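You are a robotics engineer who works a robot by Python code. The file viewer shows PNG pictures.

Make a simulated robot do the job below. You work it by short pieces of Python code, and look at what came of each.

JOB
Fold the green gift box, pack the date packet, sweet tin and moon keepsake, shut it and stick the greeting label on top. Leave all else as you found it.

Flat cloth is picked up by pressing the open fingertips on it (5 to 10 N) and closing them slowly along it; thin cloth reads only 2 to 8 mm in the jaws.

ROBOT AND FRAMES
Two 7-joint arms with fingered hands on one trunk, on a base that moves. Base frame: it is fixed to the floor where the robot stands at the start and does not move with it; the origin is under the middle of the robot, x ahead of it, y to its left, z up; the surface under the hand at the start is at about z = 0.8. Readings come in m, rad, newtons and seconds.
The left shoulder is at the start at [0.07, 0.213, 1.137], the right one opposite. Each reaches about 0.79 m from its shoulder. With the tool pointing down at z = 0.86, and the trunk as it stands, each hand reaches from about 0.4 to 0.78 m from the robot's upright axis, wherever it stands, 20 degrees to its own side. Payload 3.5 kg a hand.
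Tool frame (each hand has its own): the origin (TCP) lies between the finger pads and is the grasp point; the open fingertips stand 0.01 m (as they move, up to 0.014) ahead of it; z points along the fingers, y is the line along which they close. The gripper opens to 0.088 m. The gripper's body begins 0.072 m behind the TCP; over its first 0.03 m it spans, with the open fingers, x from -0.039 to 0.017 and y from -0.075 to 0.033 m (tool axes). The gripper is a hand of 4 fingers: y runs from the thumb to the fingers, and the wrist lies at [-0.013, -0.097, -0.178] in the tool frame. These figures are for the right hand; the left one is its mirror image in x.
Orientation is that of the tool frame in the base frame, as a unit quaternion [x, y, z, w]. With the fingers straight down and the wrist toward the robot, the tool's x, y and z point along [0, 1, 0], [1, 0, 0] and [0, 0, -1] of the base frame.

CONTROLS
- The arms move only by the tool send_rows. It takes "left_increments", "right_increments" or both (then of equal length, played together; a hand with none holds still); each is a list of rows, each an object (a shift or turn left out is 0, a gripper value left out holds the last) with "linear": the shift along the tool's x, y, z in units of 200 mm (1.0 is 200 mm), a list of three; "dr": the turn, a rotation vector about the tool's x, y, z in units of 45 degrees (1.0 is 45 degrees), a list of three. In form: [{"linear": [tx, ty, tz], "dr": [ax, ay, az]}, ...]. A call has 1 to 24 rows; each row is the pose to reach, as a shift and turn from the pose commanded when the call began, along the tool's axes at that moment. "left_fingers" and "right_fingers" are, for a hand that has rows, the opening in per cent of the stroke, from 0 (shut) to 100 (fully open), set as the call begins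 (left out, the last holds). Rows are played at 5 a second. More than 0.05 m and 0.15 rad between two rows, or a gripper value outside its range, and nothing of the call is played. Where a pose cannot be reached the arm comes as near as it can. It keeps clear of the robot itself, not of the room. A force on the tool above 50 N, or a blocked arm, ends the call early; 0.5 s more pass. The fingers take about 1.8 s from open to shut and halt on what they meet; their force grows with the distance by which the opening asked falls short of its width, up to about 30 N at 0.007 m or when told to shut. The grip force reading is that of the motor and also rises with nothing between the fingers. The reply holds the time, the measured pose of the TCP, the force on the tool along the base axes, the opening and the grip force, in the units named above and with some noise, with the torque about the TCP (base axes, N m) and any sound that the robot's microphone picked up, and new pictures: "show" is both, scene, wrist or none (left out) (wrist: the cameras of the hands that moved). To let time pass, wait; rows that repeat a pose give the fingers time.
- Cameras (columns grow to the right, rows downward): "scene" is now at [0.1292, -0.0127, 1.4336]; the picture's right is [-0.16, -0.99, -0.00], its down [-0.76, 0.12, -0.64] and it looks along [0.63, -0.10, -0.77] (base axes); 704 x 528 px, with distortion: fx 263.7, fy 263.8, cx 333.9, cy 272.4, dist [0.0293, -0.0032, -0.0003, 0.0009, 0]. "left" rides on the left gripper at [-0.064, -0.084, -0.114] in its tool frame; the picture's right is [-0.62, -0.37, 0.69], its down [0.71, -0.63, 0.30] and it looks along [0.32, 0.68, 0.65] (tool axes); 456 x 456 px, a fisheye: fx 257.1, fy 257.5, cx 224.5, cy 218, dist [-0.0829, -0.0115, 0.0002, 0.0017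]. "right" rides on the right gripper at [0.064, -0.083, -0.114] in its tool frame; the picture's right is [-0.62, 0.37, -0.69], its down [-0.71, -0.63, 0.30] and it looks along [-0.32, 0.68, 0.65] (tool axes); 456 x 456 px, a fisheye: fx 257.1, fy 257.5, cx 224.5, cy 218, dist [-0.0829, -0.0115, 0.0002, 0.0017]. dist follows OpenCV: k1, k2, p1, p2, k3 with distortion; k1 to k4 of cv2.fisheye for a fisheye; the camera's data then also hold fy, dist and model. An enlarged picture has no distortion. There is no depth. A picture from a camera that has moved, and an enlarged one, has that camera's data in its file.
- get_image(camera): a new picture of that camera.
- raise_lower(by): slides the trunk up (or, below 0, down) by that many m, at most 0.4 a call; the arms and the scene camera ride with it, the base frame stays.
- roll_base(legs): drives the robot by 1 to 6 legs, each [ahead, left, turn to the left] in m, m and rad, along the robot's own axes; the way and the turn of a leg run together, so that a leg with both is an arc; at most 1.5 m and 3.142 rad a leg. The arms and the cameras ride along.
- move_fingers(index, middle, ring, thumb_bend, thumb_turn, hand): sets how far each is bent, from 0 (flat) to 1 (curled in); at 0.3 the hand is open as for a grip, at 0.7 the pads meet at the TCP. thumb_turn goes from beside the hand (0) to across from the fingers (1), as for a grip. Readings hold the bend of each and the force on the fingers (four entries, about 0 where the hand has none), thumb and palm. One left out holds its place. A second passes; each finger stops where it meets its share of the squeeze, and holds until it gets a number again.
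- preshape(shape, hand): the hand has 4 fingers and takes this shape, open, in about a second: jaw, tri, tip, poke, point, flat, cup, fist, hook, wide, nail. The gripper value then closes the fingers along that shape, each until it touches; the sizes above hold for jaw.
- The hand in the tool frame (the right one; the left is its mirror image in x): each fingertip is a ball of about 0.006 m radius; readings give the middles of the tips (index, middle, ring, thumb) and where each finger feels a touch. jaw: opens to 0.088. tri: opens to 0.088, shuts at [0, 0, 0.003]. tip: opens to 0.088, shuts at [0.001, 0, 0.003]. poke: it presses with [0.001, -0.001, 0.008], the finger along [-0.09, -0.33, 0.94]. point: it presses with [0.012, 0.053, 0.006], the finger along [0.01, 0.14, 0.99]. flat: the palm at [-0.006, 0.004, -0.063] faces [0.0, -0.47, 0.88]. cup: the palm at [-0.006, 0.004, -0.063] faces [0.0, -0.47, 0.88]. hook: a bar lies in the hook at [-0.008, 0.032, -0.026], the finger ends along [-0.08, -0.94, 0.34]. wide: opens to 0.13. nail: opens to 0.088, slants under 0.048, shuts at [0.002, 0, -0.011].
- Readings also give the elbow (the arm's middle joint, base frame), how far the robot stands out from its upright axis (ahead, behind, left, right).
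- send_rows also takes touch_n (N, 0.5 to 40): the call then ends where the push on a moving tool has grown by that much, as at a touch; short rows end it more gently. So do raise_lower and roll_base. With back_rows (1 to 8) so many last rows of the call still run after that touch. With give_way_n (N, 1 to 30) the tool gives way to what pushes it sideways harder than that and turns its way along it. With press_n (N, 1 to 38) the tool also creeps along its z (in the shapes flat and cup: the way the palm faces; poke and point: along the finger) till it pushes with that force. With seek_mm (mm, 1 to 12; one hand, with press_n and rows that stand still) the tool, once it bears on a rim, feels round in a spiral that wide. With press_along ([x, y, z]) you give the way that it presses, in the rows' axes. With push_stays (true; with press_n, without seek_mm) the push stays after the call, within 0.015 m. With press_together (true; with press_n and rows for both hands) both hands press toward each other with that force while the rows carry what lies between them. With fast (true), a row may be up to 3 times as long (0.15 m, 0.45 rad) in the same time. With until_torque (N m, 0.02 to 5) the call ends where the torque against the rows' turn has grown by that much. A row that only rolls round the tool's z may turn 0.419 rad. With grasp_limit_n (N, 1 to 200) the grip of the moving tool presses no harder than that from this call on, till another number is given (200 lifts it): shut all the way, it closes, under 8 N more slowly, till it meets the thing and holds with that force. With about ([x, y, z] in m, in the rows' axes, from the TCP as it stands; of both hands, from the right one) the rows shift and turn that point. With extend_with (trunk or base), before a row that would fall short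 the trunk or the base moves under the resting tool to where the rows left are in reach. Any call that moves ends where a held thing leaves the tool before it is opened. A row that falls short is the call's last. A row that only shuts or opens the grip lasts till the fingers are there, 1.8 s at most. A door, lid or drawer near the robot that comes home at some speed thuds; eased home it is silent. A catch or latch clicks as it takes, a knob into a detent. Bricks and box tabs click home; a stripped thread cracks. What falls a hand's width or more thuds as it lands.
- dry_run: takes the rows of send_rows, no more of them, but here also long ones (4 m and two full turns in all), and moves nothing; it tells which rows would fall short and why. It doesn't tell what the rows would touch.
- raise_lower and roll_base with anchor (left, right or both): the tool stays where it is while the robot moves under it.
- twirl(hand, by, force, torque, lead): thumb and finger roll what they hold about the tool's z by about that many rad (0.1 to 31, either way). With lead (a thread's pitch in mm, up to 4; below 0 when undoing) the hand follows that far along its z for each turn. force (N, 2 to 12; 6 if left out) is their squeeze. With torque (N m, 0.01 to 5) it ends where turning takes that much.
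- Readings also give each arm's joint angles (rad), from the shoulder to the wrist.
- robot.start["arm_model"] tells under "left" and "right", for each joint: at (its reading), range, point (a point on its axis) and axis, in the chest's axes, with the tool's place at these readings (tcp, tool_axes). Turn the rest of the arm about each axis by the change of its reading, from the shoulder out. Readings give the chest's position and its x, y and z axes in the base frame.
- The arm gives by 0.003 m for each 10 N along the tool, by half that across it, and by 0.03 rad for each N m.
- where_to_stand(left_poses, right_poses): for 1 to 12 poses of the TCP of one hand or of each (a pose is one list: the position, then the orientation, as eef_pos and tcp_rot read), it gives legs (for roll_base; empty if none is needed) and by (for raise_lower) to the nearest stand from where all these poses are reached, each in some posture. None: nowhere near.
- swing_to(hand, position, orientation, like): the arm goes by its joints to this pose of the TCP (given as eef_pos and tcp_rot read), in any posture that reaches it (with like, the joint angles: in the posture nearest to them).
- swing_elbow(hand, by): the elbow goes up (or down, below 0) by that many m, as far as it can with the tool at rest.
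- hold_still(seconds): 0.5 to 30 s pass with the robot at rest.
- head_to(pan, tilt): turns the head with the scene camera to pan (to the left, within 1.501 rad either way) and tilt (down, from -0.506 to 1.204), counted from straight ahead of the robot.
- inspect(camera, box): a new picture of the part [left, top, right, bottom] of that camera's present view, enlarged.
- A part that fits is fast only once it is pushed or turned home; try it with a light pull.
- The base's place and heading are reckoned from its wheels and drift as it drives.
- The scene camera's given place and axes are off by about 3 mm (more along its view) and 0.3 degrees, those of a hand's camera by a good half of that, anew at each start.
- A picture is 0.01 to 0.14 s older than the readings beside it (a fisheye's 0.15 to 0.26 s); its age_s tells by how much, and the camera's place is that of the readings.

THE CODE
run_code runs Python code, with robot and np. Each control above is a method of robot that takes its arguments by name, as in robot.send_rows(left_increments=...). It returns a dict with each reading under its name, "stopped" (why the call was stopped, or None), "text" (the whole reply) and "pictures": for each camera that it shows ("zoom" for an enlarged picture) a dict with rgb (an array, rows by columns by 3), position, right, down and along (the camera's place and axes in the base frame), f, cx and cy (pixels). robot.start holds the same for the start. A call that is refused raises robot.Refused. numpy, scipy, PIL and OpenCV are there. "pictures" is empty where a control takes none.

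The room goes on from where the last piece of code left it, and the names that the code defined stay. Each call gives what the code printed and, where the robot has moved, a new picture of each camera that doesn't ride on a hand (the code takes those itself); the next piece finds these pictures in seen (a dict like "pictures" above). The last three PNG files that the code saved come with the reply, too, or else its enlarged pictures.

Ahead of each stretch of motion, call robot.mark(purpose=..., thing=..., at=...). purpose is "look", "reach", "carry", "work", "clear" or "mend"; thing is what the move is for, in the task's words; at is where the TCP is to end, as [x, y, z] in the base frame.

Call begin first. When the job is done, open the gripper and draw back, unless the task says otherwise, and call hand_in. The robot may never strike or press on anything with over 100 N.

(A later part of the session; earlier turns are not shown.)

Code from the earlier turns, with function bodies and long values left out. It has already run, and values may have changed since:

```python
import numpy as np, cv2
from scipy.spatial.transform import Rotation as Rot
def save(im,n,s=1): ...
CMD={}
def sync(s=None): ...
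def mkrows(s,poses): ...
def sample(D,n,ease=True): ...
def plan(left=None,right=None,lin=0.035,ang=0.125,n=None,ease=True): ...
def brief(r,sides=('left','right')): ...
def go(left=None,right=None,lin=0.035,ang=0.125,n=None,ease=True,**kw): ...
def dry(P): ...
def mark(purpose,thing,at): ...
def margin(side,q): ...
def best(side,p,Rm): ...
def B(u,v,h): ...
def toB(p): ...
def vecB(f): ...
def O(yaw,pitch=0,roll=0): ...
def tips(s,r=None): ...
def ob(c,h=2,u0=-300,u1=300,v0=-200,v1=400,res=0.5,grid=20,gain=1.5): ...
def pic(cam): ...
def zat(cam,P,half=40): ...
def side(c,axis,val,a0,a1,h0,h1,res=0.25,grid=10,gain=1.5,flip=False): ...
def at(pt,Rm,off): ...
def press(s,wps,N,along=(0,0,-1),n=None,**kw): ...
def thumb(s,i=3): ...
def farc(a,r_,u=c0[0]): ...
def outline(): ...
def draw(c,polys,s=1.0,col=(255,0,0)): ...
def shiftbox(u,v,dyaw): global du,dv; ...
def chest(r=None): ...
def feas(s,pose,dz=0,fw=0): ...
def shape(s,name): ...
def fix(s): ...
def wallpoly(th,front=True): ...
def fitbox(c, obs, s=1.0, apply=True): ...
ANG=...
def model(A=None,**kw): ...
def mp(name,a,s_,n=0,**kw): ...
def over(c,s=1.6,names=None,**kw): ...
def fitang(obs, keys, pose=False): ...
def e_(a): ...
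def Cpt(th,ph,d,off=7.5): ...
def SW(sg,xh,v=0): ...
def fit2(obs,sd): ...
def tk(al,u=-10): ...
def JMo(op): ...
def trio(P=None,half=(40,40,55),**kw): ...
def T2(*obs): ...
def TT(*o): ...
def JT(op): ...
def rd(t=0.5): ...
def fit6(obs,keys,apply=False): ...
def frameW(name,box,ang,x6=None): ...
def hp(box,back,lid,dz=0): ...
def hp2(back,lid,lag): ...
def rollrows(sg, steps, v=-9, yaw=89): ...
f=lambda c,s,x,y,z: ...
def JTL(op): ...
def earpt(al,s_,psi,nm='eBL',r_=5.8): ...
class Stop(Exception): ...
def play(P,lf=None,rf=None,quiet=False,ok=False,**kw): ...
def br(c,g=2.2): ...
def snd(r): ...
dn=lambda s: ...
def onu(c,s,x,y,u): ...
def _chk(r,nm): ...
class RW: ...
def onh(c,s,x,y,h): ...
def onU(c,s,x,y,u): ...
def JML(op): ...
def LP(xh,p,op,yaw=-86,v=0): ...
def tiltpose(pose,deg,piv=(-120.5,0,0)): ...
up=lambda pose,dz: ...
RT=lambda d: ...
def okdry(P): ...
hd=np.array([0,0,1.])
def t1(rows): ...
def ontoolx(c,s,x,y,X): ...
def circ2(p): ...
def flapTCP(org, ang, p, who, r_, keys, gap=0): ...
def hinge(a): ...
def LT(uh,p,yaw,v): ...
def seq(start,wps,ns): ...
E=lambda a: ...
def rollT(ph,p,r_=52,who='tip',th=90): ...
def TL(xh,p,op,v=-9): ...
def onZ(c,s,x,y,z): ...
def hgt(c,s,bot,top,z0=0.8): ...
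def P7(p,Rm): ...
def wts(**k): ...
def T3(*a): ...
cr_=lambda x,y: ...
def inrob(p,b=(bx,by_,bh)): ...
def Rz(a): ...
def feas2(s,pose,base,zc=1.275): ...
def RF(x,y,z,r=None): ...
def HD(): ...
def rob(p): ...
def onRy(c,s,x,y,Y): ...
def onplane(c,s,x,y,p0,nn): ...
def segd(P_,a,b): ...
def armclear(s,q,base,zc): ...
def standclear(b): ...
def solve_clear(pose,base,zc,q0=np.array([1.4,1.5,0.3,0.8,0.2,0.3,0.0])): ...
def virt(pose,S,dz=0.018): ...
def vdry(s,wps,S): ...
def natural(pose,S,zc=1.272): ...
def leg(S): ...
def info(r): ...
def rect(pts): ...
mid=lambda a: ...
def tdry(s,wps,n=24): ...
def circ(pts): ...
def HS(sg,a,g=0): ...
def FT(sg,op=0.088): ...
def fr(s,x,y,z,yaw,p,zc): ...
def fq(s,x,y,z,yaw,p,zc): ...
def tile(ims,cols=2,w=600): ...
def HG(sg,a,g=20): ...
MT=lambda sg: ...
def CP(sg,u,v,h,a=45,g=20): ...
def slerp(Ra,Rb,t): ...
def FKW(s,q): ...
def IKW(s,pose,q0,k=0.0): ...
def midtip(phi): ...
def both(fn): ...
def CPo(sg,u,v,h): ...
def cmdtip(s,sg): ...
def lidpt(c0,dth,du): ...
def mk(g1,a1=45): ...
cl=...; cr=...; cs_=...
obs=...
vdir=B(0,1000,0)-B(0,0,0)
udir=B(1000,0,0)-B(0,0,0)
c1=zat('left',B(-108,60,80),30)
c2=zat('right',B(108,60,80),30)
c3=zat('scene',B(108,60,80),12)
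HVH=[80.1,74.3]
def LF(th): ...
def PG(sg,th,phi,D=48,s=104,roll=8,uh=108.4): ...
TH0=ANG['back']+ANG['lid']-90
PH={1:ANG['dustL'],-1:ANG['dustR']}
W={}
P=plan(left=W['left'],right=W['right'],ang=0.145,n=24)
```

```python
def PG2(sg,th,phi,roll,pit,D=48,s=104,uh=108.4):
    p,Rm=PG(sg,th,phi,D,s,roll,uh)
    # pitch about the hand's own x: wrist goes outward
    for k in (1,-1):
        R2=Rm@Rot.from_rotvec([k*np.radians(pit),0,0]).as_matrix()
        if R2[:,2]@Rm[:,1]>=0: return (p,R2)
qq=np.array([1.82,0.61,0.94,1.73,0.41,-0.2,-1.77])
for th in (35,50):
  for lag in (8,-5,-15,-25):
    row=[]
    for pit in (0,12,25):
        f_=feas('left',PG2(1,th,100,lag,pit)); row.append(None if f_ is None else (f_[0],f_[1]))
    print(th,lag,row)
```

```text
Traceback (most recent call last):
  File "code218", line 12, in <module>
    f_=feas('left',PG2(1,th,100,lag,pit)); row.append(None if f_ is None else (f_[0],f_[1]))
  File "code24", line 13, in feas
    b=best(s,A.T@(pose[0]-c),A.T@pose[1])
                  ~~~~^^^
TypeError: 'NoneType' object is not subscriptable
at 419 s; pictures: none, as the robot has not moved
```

```python
def PG2(sg,th,phi,roll,pit,D=48,s=104,uh=108.4):
    p,Rm=PG(sg,th,phi,D,s,roll,uh); return (p,Rm@Rot.from_rotvec([-np.radians(pit),0,0]).as_matrix())
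print(PG2(1,0,90,0,20)[1][:,2]@udir)
for th in (35,50):
  for lag in (8,-5,-15,-25):
    row=[]
    for pit in (0,12,25):
        f_=feas('left',PG2(1,th,100,lag,pit)); row.append(None if f_ is None else (f_[0],f_[1]))
    print(th,lag,row)
```

```text
-0.3420201433256686
35 8 [(0.38, [1.78, 0.2, 0.07, 2.13, -1.02, 0.78, -2.45]), (0.28, [1.6, 0.64, 0.38, 2.06, -0.83, 0.37, -2.72]), (0.3, [1.51, 0.7, 0.4, 1.9, -0.92, 0.02, -2.71])]
35 -5 [(0.4, [1.84, 0.51, 0.38, 2.11, -0.4, 0.49, -2.17]), (0.49, [1.74, 0.62, 0.35, 2.03, -0.63, 0.24, -2.36]), (0.58, [1.58, 0.71, 0.42, 1.88, -0.77, -0.07, -2.42])]
35 -15 [(0.48, [1.97, 0.31, 0.19, 2.04, -0.5, 0.3, -1.85]), (0.56, [1.85, 0.38, 0.11, 1.95, -0.79, 0.15, -2.01]), (0.67, [1.58, 0.77, 0.53, 1.84, -0.59, -0.18, -2.25])]
35 -25 [(0.58, [1.27, 0.87, 1.47, 1.93, 0.58, 0.1, -2.14]), (0.65, [1.87, 0.39, 0.14, 1.86, -0.72, -0.02, -1.8]), (0.75, [1.64, 0.69, 0.44, 1.76, -0.65, -0.27, -2.0])]
50 8 [None, None, None]
50 -5 [(0.28, [1.58, 0.39, 0.22, 2.07, -1.04, 0.69, -2.72]), (0.2, [1.47, 0.6, 0.34, 1.97, -0.98, 0.31, -2.8]), (0.25, [1.37, 0.66, 0.4, 1.79, -1.03, -0.04, -2.75])]
50 -15 [(0.45, [1.75, 0.22, 0.06, 2.06, -0.94, 0.62, -2.29]), (0.44, [1.56, 0.65, 0.39, 1.97, -0.76, 0.23, -2.56]), (0.45, [1.43, 0.69, 0.43, 1.79, -0.9, -0.1, -2.55])]
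50 -25 [(0.49, [1.83, 0.3, 0.14, 2.02, -0.68, 0.41, -2.05]), (0.58, [1.65, 0.62, 0.37, 1.94, -0.64, 0.12, -2.31]), (0.64, [1.47, 0.71, 0.48, 1.77, -0.77, -0.19, -2.36])]
at 419 s; pictures: none, as the robot has not moved
```

```python
def dr2(P):
    r=robot.dry_run(**{s+'_increments':mkrows(s,P[s]) for s in P}); return ' | '.join(l[:40]+'..'+l[l.find('('):][:70] if '(' in l else l for l in r['text'].split('\n') if 'fingertips' not in l)
def maxstep(P): return [round(max(np.linalg.norm(Rot.from_matrix(a[1].T@b[1]).as_rotvec()) for a,b in zip([CMD[s]]+P[s][:-1],P[s])),3) for s in P]
def mkW(pm,hm,vm,pit=20,n=24):
    W={}
    for s,sg in (('left',1),('right',-1)):
        c0=CMD[s]; pre=PG2(sg,TH0,PH[sg]+3,8,pit,D=52,s=146); m1=O(-sg*30,pm,0)
        W[s]=[(c0[0]+sg*udir*0.05+hd*0.035,slerp(c0[1],m1,0.35)),(B(sg*175,vm,hm),m1),(B(sg*162,vm+20,228),O(-sg*90,(pm+pit)/2,sg*5)),pre]
    return plan(left=W['left'],right=W['right'],ang=0.145,n=n,ease=False)
for a in ((12,212,-15),(0,212,-10),(22,212,-10),(5,225,0)):
    P=mkW(*a); print(a,maxstep(P),dr2(P))
```

```text
(12, 212, -15) [np.float64(0.149), np.float64(0.147)] every row is in reach
(0, 212, -10) [np.float64(0.153), np.float64(0.15)] every row is in reach
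(22, 212, -10) [np.float64(0.147), np.float64(0.145)] every row is in reach
(5, 225, 0) [np.float64(0.151), np.float64(0.149)] every row is in reach
at 419 s; pictures: scene
```

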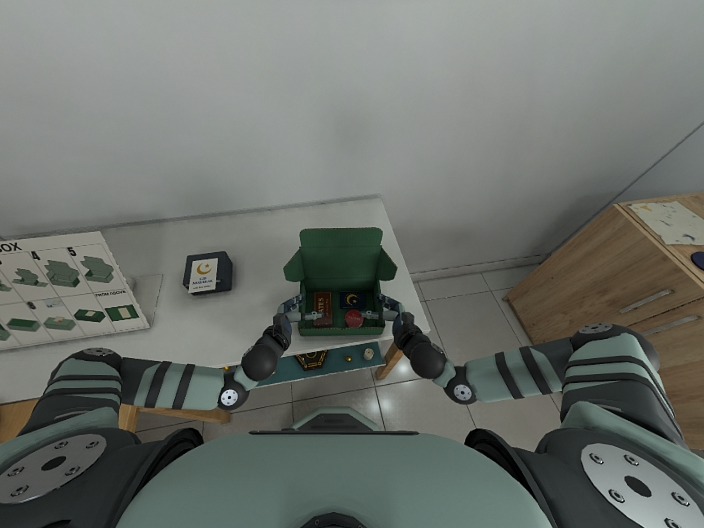

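```python
P=mkW(22,212,-10)
mark('mend','lid dust flaps of the gift box',P['left'][-1][0])
r=play(P,lf=27,rf=40); print(tips('left'),tips('right'))
for s,sg in (('left',1),('right',-1)):
    print(s,tdry(s,[PG2(sg,TH0,PH[sg]+3,8,20,D=52,s=100),PG2(sg,TH0,98,8,20,D=52,s=100),PG2(sg,20,98,4,22,D=52,s=100),PG2(sg,45,98,-4,24,D=52,s=100)]))
cs_=zat('scene',B(0,20,130),76); save(cs_,'a.png',1.3); cl=pic('left'); cr=pic('right'); save(cl,'b.png',2); save(cr,'c.png',2)
```

```text
t 424.4 stopped: None
  left p [ 0.596 -0.052  1.023] err mm [-0.2 -1.4  1. ] deg 0.5 F [0.3, 0.4, 0.1] open 0.0351 ff [0.1, 0.1, 0.1, 0.1, 0.0, 0.0] q [1.72, 0.43, 0.83, 1.02, 0.32, -1.45, -2.51]
  right p [ 0.517 -0.318  1.023] err mm [ 0.2 -0.7  0.2] deg 0.2 F [-0.8, 0.0, 0.0] open 0.0358 ff [0.0, 0.1, 0.0, 0.1, 0.0, 0.0] q [1.72, 0.49, 0.72, 1.01, -0.05, -1.49, -2.24]
  * left joints allow a turn about the tool's z of [1.92, -4.189]
  * right joints allow a turn about the tool's z of [4.189, -1.92]
[[124.2  28.4 228.6]
 [114.4  40.  230. ]
 [108.2  51.4 234.7]
 [154.4  60.5 211.9]] [[-121.8   27.8  228.3]
 [-113.8   39.5  229.7]
 [-107.8   51.1  233.4]
 [-155.    58.3  211. ]]
left every row is in reach
right every row is in reach
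at 424 s; pictures: scene, a.png, b.png, c.png
```

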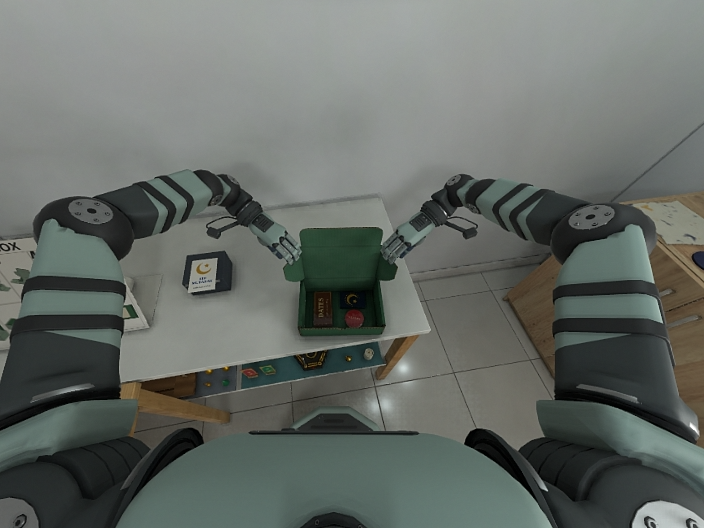

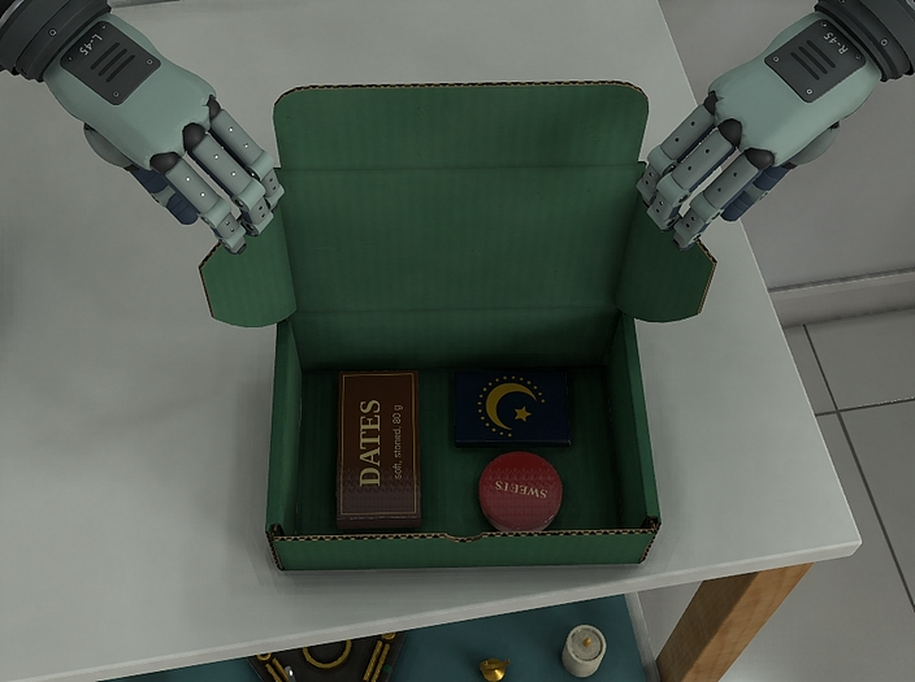

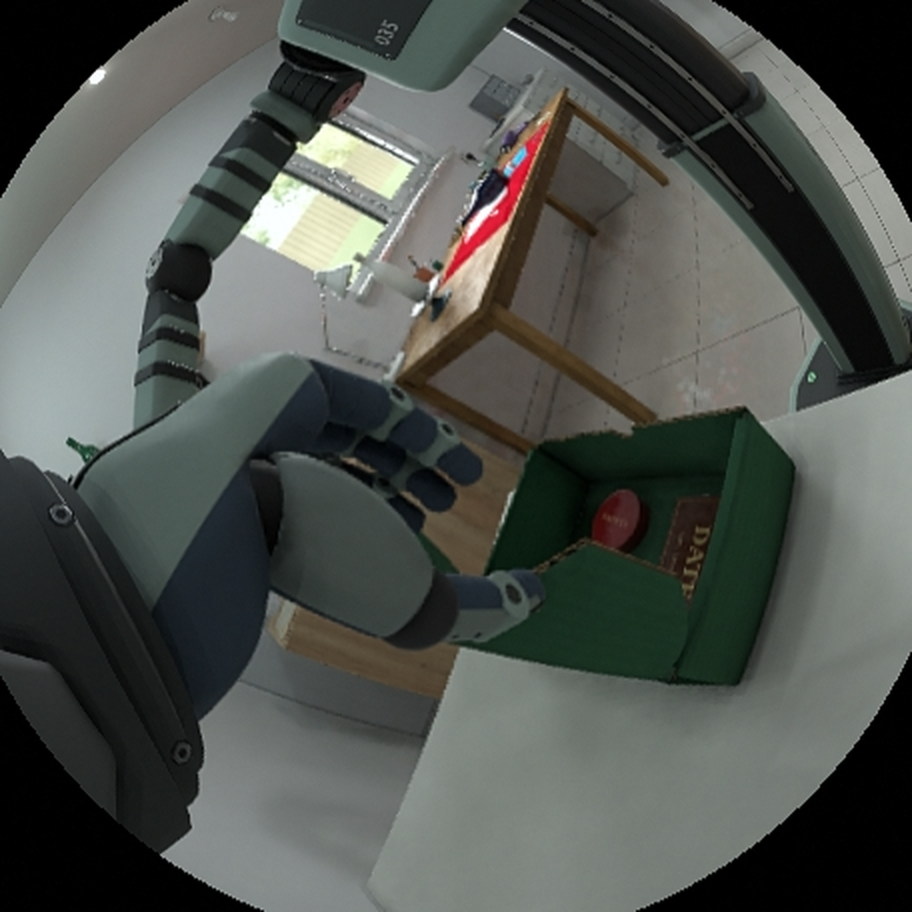

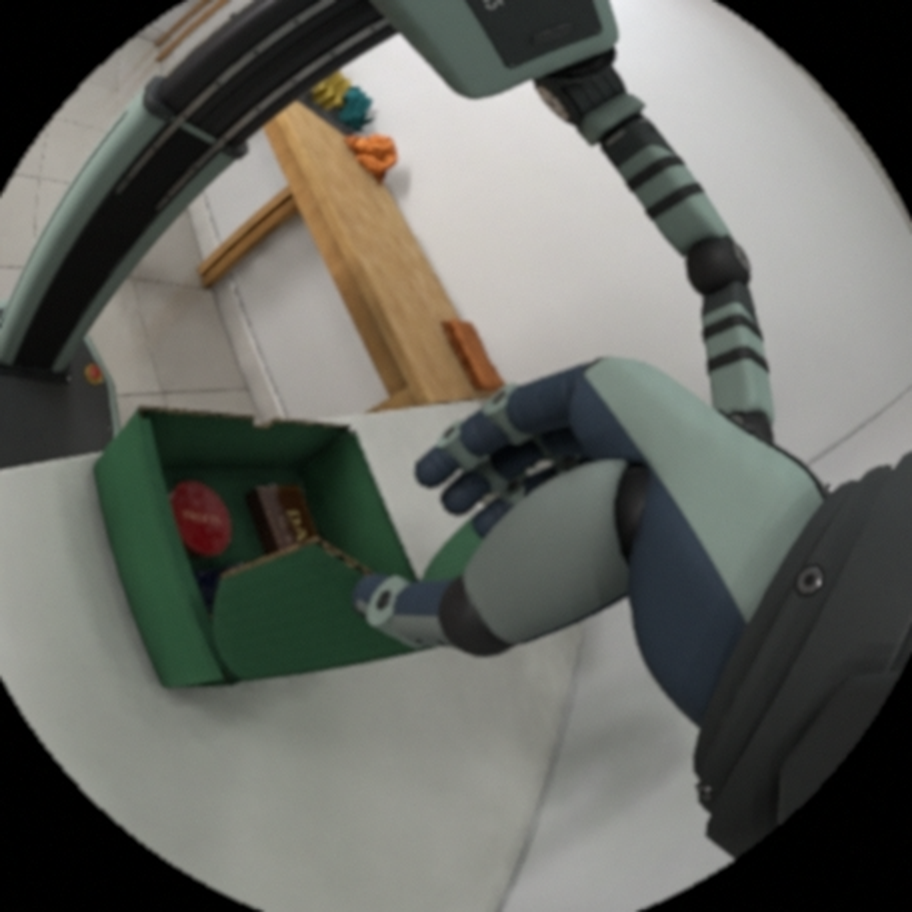

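```python
SG={'left':1,'right':-1}
def G(th,phi,roll,pit,du=0,s_=100): return {s:PG2(SG[s],th,phi if np.isscalar(phi) else phi[SG[s]],roll,pit,D=52,s=s_) for s in SG}
g0=G(TH0,{k:v+2 for k,v in PH.items()},8,20)
mark('reach','lid dust flaps of the gift box',g0['left'][0])
r=play({s:seq(CMD[s],[up(g0[s],0.008),g0[s]],[2,1]) for s in SG},quiet=True)
r=play({s:[g0[s]]*2 for s in SG},lf=0,rf=0,grasp_limit_n=16)
if min(r['left_finger forces'][4],r['right_finger forces'][4])<8: r=rd(0.6); brief(r)
print(r['left_fingertips'],r['right_fingertips'])
if min(r['left_finger forces'][4],r['right_finger forces'][4])>8:
    gs=[G(TH0,{k:v+(98-v)*t for k,v in PH.items()},8,20) for t in (0.08,0.22,0.38,0.54,0.7,0.84,0.95,1)]
    P={s:[g[s] for g in gs] for s in SG}
    if okdry(P):
        mark('work','lid dust flaps of the gift box',gs[-1]['left'][0])
        r=play(P)
cs_=zat('scene',B(0,20,110),66); save(cs_,'a.png',1.3); cl=pic('left'); cr=pic('right'); save(cl,'b.png',2); save(cr,'c.png',2)
```

```text
t 429.4 stopped: None
  left p [ 0.594 -0.051  0.978] err mm [-0.6 -1.7  1.8] deg 0.4 F [-0.2, -2.2, 0.5] open 0.0 ff [9.7, 5.0, 2.7, 0.1, 15.8, 0.0] q [1.61, 0.39, 0.8, 0.94, 0.26, -1.45, -2.53]
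  right p [ 0.515 -0.316  0.977] err mm [0.4 1.3 0.5] deg 0.1 F [0.1, 1.0, 0.6] open 0.0 ff [8.3, 3.7, 3.2, 0.0, 14.1, 0.1] q [1.6, 0.44, 0.71, 0.9, -0.09, -1.5, -2.27]
  * left_mean force [-0.15, -0.24, 0.22]
  * left_touch [[-0.0019, 0.0006, 0.0018], [0.0094, 0.0001, 0.0017], [0.0229, 0.0001, -0.0011], [0.0018, -0.0035, 0.0028]]
  * right_mean force [0.33, 0.24, 0.1]
  * right_touch [[0.0042, -0.0001, 0.0023], [-0.008, 0.0004, 0.0023], [-0.0232, 0.0019, -0.001], [0.0, -0.0035, 0.0034]]
  * left joints allow a turn about the tool's z of [1.92, -4.189]
  * right joints allow a turn about the tool's z of [4.189, -1.92]
[[-0.0025, 0.0035, 0.0034], [0.0087, 0.0041, 0.0032], [0.0228, 0.0039, 0.0014], [0.0016, -0.0071, 0.0016]] [[0.0059, 0.0034, 0.004], [-0.0091, 0.0054, 0.0027], [-0.0229, 0.0056, 0.0002], [-0.0002, -0.007, 0.0023]]
every row is in reach
left fingertips at the last pose, as now bent (base frame): [[0.569, -0.091, 0.977], [0.58, -0.092, 0.978], [0.594, -0.094, 0.981], [0.574, -0.081, 0.974]]
right fingertips at the last pose, as now bent (base frame): [[0.513, -0.274, 0.975], [0.527, -0.278, 0.977], [0.539, -0.283, 0.981], [0.514, -0.285, 0.973]]
t 431.5 stopped: None
  left p [ 0.572 -0.085  0.979] err mm [-0.9 -0.4  1.6] deg 0.5 F [0.0, 0.9, -0.9] open 0.0 ff [8.0, 5.4, 2.6, 0.0, 16.5, 0.1] q [1.48, 0.86, 1.24, 1.71, 0.3, -0.35, -2.07]
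  right p [ 0.515 -0.28   0.978] err mm [-1.1 -0.5  0.8] deg 0.3 F [0.0, 0.2, 0.2] open 0.0 ff [8.8, 4.2, 2.9, 0.0, 16.5, 0.0] q [1.69, 0.83, 0.9, 1.65, 0.07, -0.52, -2.01]
  * left_touch [[-0.0062, -0.0002, 0.0013], [0.011, 0.0004, 0.0006], [0.0237, 0.0013, -0.0012], [-0.0002, -0.0039, 0.0042]]
  * right_touch [[0.005, 0.0051, -0.0149], [-0.0086, 0.0008, 0.0012], [-0.0226, 0.0022, -0.0012], [0.0004, -0.0042, 0.0034]]
  * left joints allow a turn about the tool's z of [2.269, -1.571]
  * right joints allow a turn about the tool's z of [5.585, -2.269]
at 431 s; pictures: scene, a.png, b.png, c.png
```

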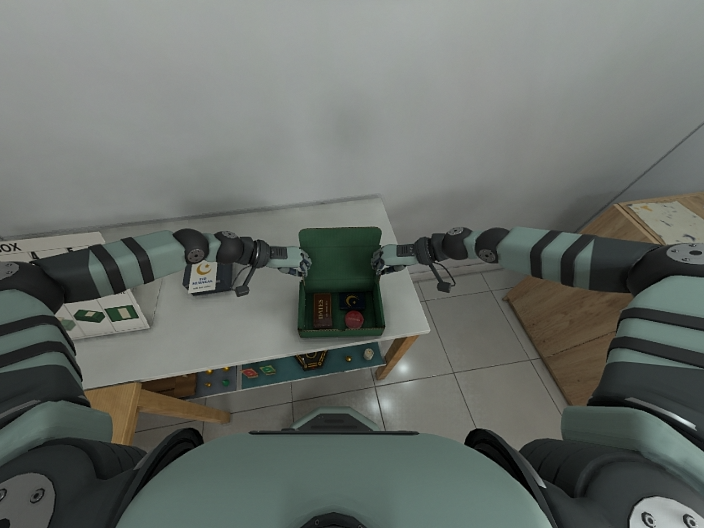

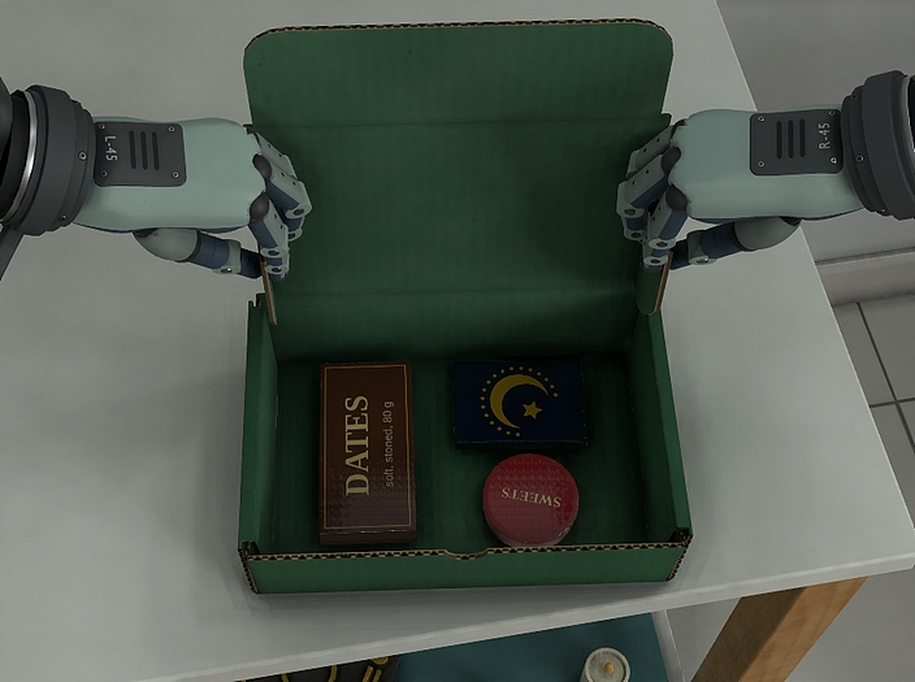

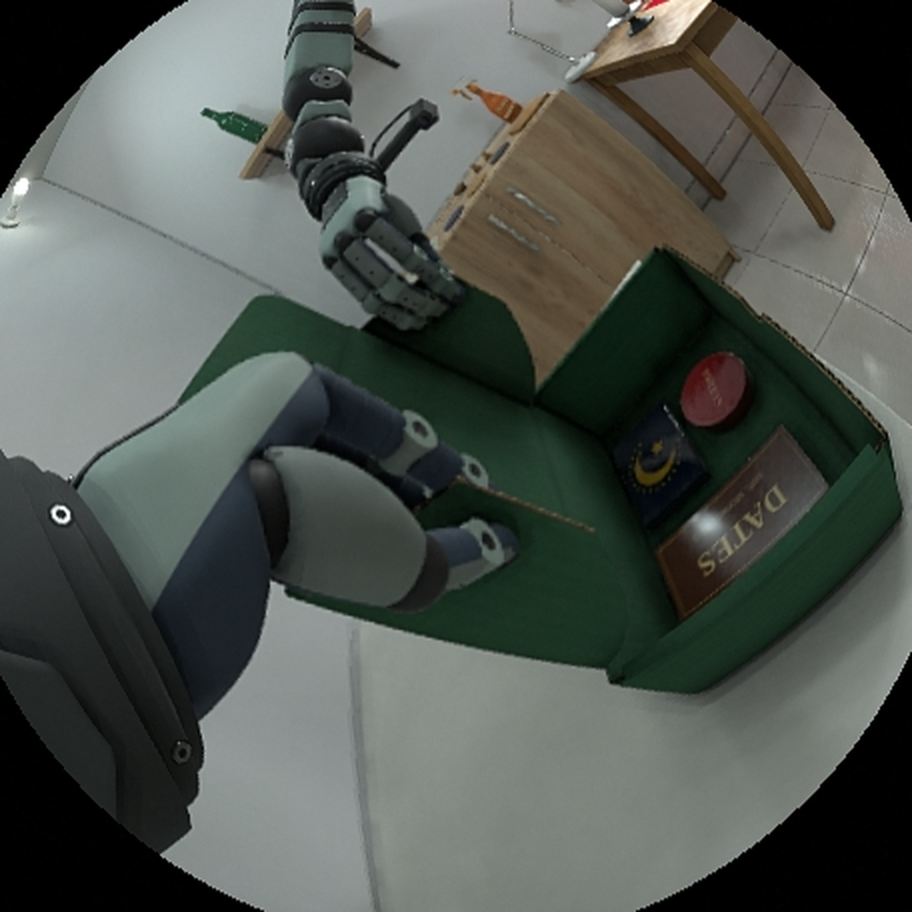

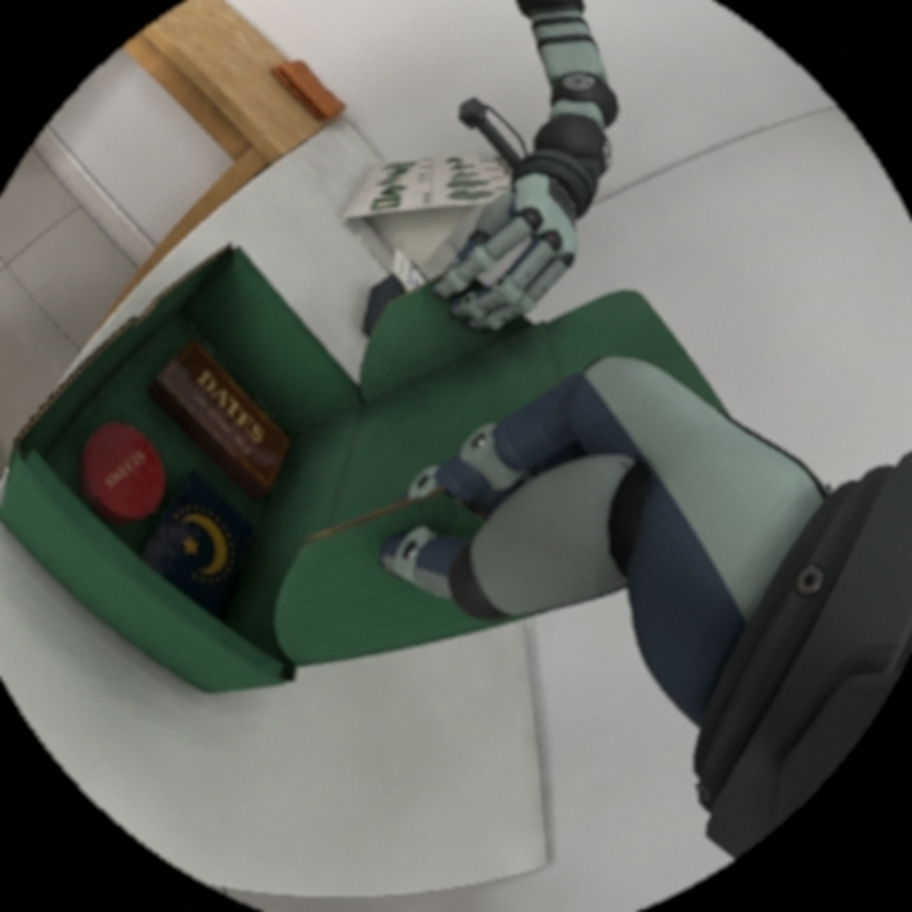

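```python
obs=[(cs_,1.3,257,594,'base',119,-75),(cs_,1.3,670,580,'base',-119,-75),(cs_,1.3,245,558,'front',115.5,73),(cs_,1.3,684,544,'front',-115.5,73),(cs_,1.3,243,126,'lid',108,145),(cs_,1.3,671,115,'lid',-108,145),(cs_,1.3,238,549,'sideL',-75.5,73),(cs_,1.3,692,534,'sideR',-75.5,73),(cs_,1.3,248,302,'sideL',75.5,73),(cs_,1.3,274,323,'dustL',62,64),(cs_,1.3,656,313,'dustR',62,64),(cl,2,595,530,'dustL',62,64),(cl,2,456,479,'dustL',117,64),(cr,2,306,540,'dustR',62,64),(cl,2,902,508,'base',119,-75),(cl,2,697,693,'base',119,75),(cr,2,206,690,'base',-119,75)]
ANG.update(dustL=98,dustR=98)
x=fit6(obs,['front','back','lid','dustL','dustR'])
c1=zat('left',B(110,65,82),28); c2=zat('right',B(-110,65,82),28); c3=zat('scene',B(108,55,85),10); c4=zat('scene',B(-108,55,85),10)
save(br(c1,1.8),'a.png',2); save(br(c2,1.3),'b.png',2); tile([br(c3,2),br(c4,2)]).save('c.png')
```

```text
shift [ 0.4 -6.2  4.1] rot [-1.1  0.2 -0.5] {'front': np.float64(85.4), 'back': np.float64(84.7), 'lid': np.float64(2.8), 'dustL': np.float64(99.9), 'dustR': np.float64(94.8)} res [-1.7, 0.8, 1.6, 1.3, -0.1, -0.2, 2.0, -0.1, -1.1, 0.9, 0.3, 0.5, 0.3, -0.5, 0.6, -0.1, 1.4, -0.2, 0.3, 0.3, 0.0, 0.4, 0.2, 1.6, -1.8, -1.1, 0.9, 0.3, 2.2, 1.8, 1.0, 1.9, 0.9, 1.1]
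corners [[120.0, 68.0, 4.0], [119.0, -82.0, 7.0], [-119.0, -80.0, 8.0], [-118.0, 70.0, 5.0]]
at 431 s; pictures: a.png, b.png, c.png
```

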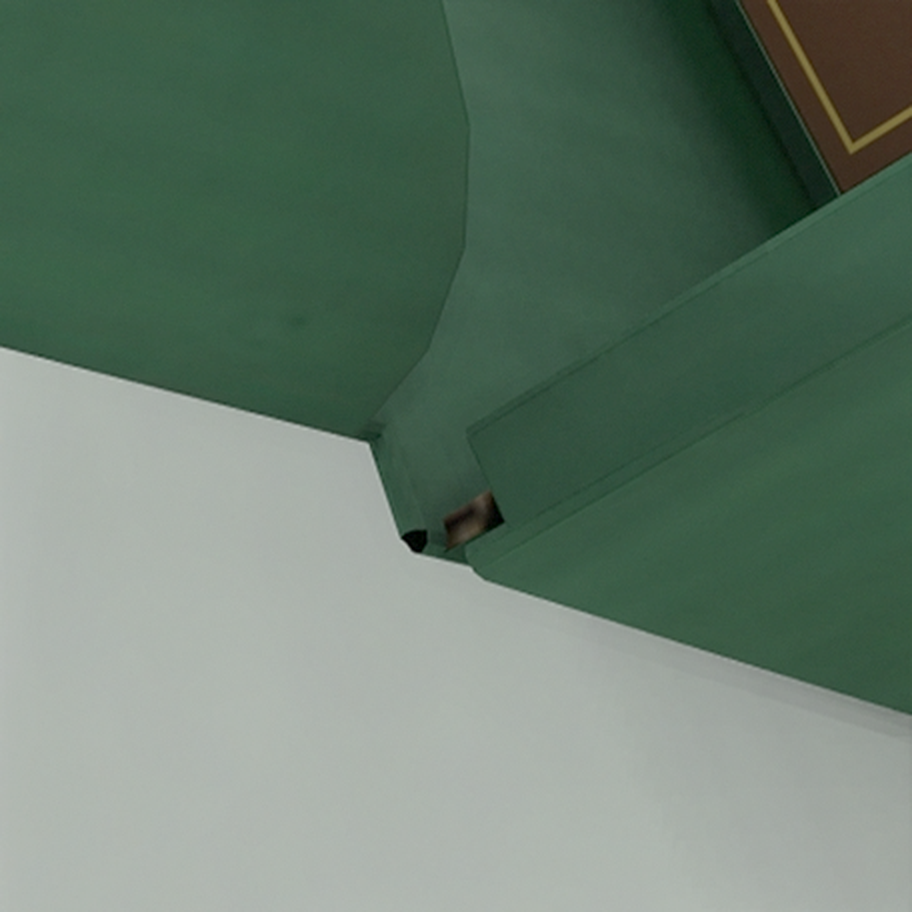

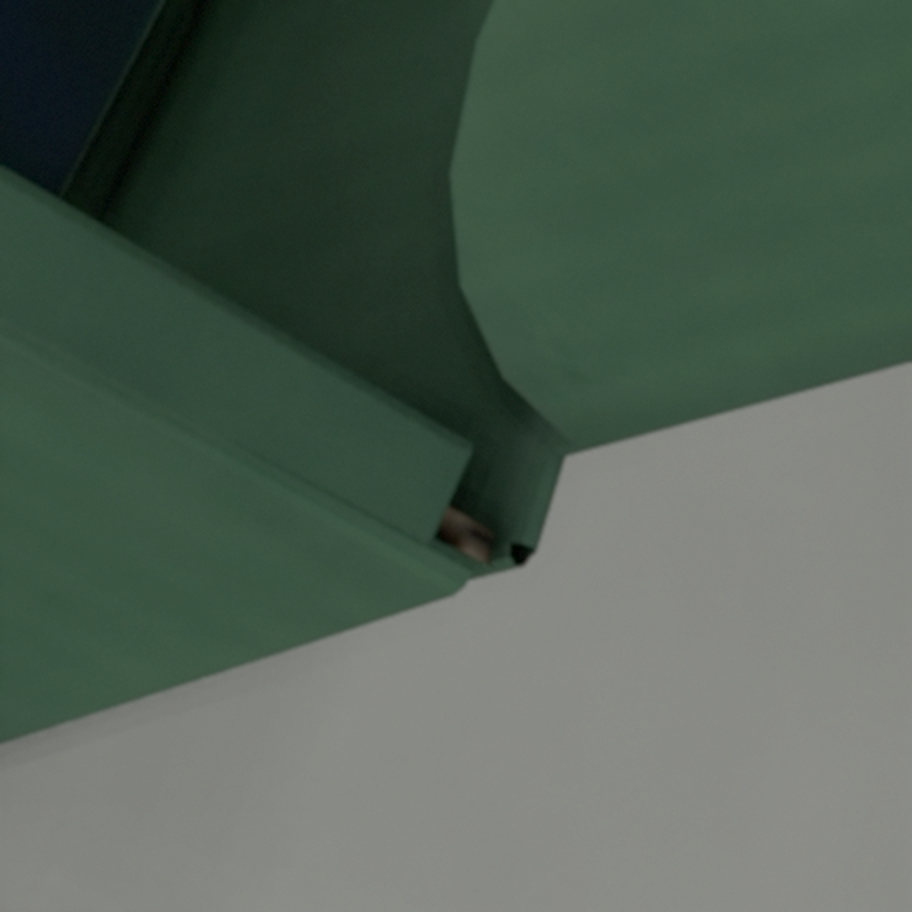

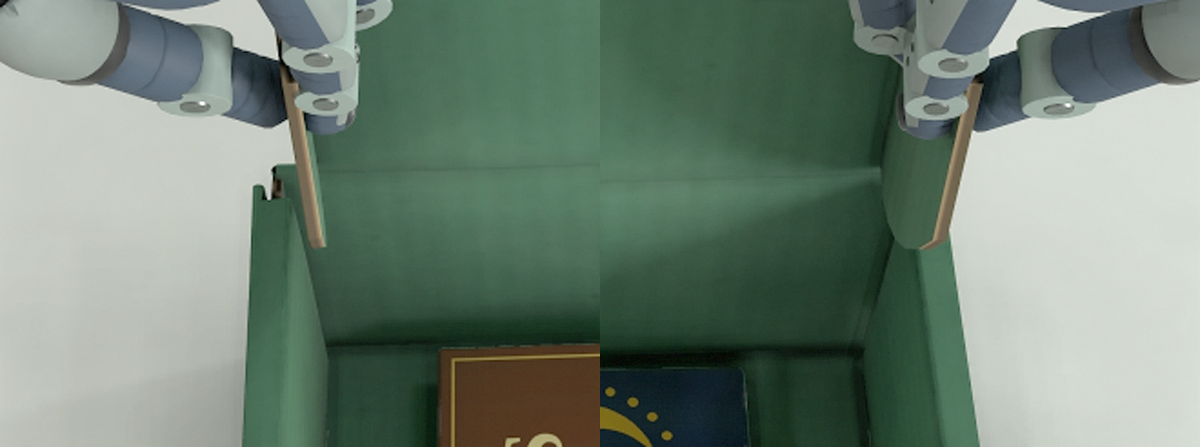

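```python
import inspect as _i
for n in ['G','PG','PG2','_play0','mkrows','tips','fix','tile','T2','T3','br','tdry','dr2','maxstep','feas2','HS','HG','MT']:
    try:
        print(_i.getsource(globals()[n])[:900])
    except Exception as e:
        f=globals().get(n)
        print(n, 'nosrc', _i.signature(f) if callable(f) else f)
c=pic('scene'); save(c,'s.png',1.5)
save(pic('left'),'l.png',1.5); save(pic('right'),'r.png',1.5)
```

```text
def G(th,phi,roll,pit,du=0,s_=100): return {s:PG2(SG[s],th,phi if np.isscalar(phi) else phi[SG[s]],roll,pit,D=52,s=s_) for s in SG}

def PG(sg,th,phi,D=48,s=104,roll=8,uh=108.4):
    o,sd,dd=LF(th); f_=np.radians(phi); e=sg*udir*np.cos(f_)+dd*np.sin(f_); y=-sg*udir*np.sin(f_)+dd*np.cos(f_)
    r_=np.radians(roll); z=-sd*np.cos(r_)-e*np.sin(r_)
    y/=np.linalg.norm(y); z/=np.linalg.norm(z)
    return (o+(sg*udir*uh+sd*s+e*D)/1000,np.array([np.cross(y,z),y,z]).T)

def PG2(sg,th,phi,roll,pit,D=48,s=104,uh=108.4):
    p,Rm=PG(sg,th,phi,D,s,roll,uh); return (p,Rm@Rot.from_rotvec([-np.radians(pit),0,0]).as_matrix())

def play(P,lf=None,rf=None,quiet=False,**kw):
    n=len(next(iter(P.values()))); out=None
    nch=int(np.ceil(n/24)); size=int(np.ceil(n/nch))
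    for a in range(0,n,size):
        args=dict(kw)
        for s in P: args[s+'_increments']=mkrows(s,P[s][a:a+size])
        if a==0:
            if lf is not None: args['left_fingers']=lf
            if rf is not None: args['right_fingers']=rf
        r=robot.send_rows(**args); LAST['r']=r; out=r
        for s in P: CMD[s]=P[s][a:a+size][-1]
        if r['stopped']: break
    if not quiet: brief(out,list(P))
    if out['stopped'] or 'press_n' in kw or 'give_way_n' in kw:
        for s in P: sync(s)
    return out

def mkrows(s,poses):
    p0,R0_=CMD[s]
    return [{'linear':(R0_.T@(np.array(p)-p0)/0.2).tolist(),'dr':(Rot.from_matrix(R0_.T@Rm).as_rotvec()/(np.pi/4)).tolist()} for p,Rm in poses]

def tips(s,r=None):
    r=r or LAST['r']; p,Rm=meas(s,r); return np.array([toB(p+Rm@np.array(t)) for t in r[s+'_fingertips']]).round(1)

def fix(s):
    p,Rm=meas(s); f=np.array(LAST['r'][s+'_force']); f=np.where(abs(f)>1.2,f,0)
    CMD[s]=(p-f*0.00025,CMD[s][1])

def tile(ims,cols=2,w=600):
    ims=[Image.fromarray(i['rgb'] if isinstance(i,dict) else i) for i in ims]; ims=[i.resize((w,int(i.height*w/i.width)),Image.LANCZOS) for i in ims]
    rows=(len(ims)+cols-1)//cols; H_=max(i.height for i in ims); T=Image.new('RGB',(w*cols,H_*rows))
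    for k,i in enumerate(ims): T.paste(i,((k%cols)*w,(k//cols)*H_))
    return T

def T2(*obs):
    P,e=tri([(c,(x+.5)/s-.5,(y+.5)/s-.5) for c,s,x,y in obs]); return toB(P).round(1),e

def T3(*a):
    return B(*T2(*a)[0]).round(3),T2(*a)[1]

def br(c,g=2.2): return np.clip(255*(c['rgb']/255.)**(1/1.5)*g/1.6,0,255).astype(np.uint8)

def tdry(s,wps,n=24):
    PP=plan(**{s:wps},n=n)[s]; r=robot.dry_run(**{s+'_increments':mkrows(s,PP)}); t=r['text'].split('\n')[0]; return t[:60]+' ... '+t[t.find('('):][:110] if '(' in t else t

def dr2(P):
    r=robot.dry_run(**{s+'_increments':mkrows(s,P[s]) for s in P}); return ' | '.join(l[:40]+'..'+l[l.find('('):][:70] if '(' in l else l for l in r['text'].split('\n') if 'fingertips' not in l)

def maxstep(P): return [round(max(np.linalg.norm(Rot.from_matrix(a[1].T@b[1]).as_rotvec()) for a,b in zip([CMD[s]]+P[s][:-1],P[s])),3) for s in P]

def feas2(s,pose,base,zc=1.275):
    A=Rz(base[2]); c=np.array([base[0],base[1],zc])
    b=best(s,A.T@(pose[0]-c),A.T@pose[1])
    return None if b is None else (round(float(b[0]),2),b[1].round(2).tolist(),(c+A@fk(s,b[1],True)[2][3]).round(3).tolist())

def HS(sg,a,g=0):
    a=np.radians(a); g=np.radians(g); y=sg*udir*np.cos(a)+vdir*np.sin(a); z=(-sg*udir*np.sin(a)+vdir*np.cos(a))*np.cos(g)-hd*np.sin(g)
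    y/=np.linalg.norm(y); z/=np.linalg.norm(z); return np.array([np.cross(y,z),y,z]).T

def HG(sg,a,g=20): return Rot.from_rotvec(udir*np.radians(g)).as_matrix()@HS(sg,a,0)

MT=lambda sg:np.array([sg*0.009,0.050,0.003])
at 431 s; pictures: s.png, l.png, r.png
```

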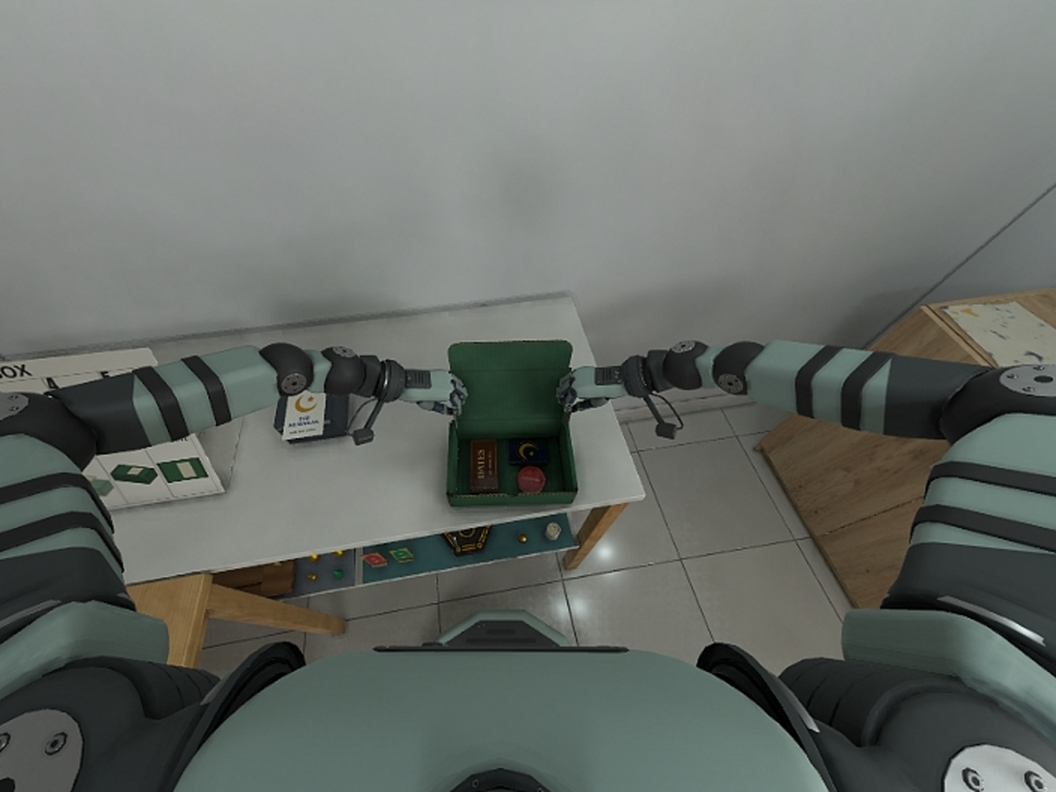

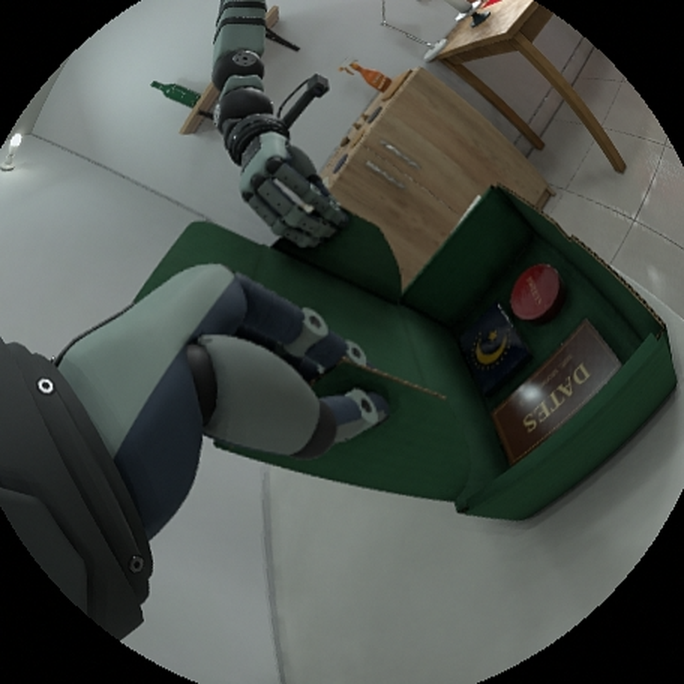

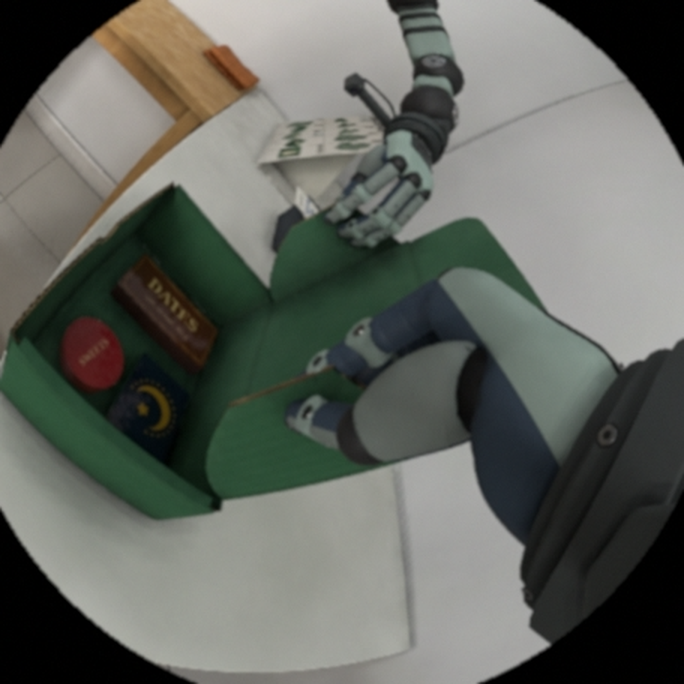

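```python
P0={s:CMD[s] for s in SG}
H2=np.array([74.8,75.3])
def G2(th,roll,pit,sh,phi=98):
    g=G(th,phi,roll,pit); g0=G(TH0,phi,8,20); out={}
    hc=B(0,*H2); Rr=Rot.from_rotvec(-udir*np.radians(th-TH0)).as_matrix()
    for s in SG: out[s]=(hc+Rr@(g0[s][0]-hc)+vdir*sh/1000,g[s][1])
    return out
for s in SG: print(toB(P0[s][0]).round(1),toB(G2(TH0,8,20,0)[s][0]).round(1),toB(G2(22,4,22,10)[s][0]).round(1),toB(G(22,98,4,22)[s][0]).round(1),toB(G2(47,-6,24,20)[s][0]).round(1))
def path(a,b,n):
    out={s:[] for s in SG}
    for i in range(1,n+1):
        x=np.array(a)+(np.array(b)-np.array(a))*i/n; g=G2(*x)
        for s in SG: out[s].append(g[s])
    return out
A1=path((TH0,8,20,0),(24,4,22,12),8); A2=path((24,4,22,12),(47,-6,24,22),8)
print(dr2({s:A1[s]+A2[s] for s in SG}))
```

```text
[101.2  34.1 176.9] [101.2  34.1 176.9] [101.2   4.8 150.1] [101.2  -5.1 147.7] [101.2  -9.3 109.3]
[-101.2   34.1  176.9] [-101.2   34.1  176.9] [-101.2    4.8  150.1] [-101.2   -5.1  147.7] [-101.2   -9.3  109.3]
every row is in reach
at 431 s; pictures: scene
```

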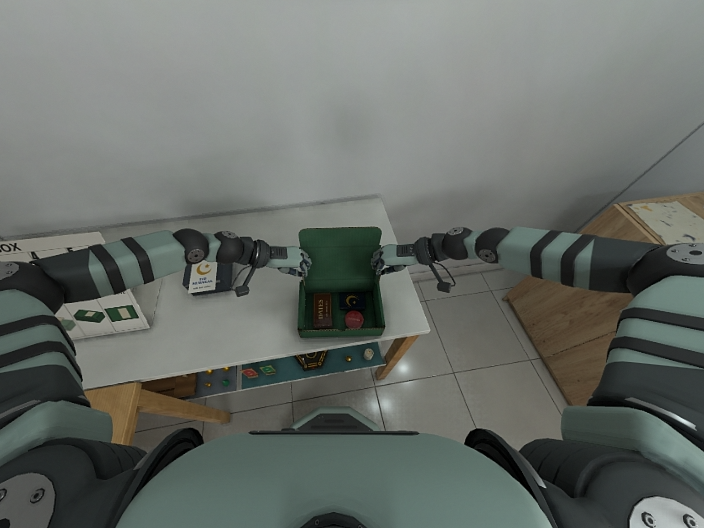

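```python
mark('work','lid of the gift box',(A2['left'][-1][0]+A2['right'][-1][0])/2)
r=play(A1); print(r.get('heard'))
cl=pic('left'); cr=pic('right'); cs=zat('scene',B(0,10,100),55)
tile([br(cl),br(cr),br(cs)],2,700).save('a.png')
zl=zat('left',B(110,70,80),60); zr=zat('right',B(-110,70,80),60)
tile([br(zl),br(zr)],2,700).save('b.png')
```

```text
t 433.6 stopped: None
  left p [ 0.541 -0.078  0.952] err mm [-2.8 -1.2  4.8] deg 0.4 F [-2.2, 0.9, 3.8] open 0.0 ff [9.1, 6.5, 3.1, 0.1, 18.7, 0.0] q [1.3, 0.99, 1.18, 1.93, -0.05, -0.1, -2.55]
  right p [ 0.486 -0.272  0.949] err mm [-1.4 -1.2  1.6] deg 0.5 F [-1.5, -0.3, 3.4] open 0.0 ff [10.2, 4.4, 4.0, 0.0, 19.0, 0.0] q [1.55, 0.98, 0.81, 1.86, -0.24, -0.26, -2.48]
  * left_touch [[-0.0058, -0.0002, 0.0014], [0.0103, 0.0001, 0.0007], [0.0236, 0.001, -0.0006], [-0.0001, -0.0033, 0.0047]]
  * right_touch [[0.0081, 0.0058, -0.0159], [-0.0088, 0.0007, 0.0009], [-0.0238, 0.0032, -0.0005], [0.0004, -0.0035, 0.0038]]
  * left joints allow a turn about the tool's z of [1.745, -2.269]
  * right joints allow a turn about the tool's z of [2.094, -1.745]
None
at 434 s; pictures: scene, a.png, b.png
```

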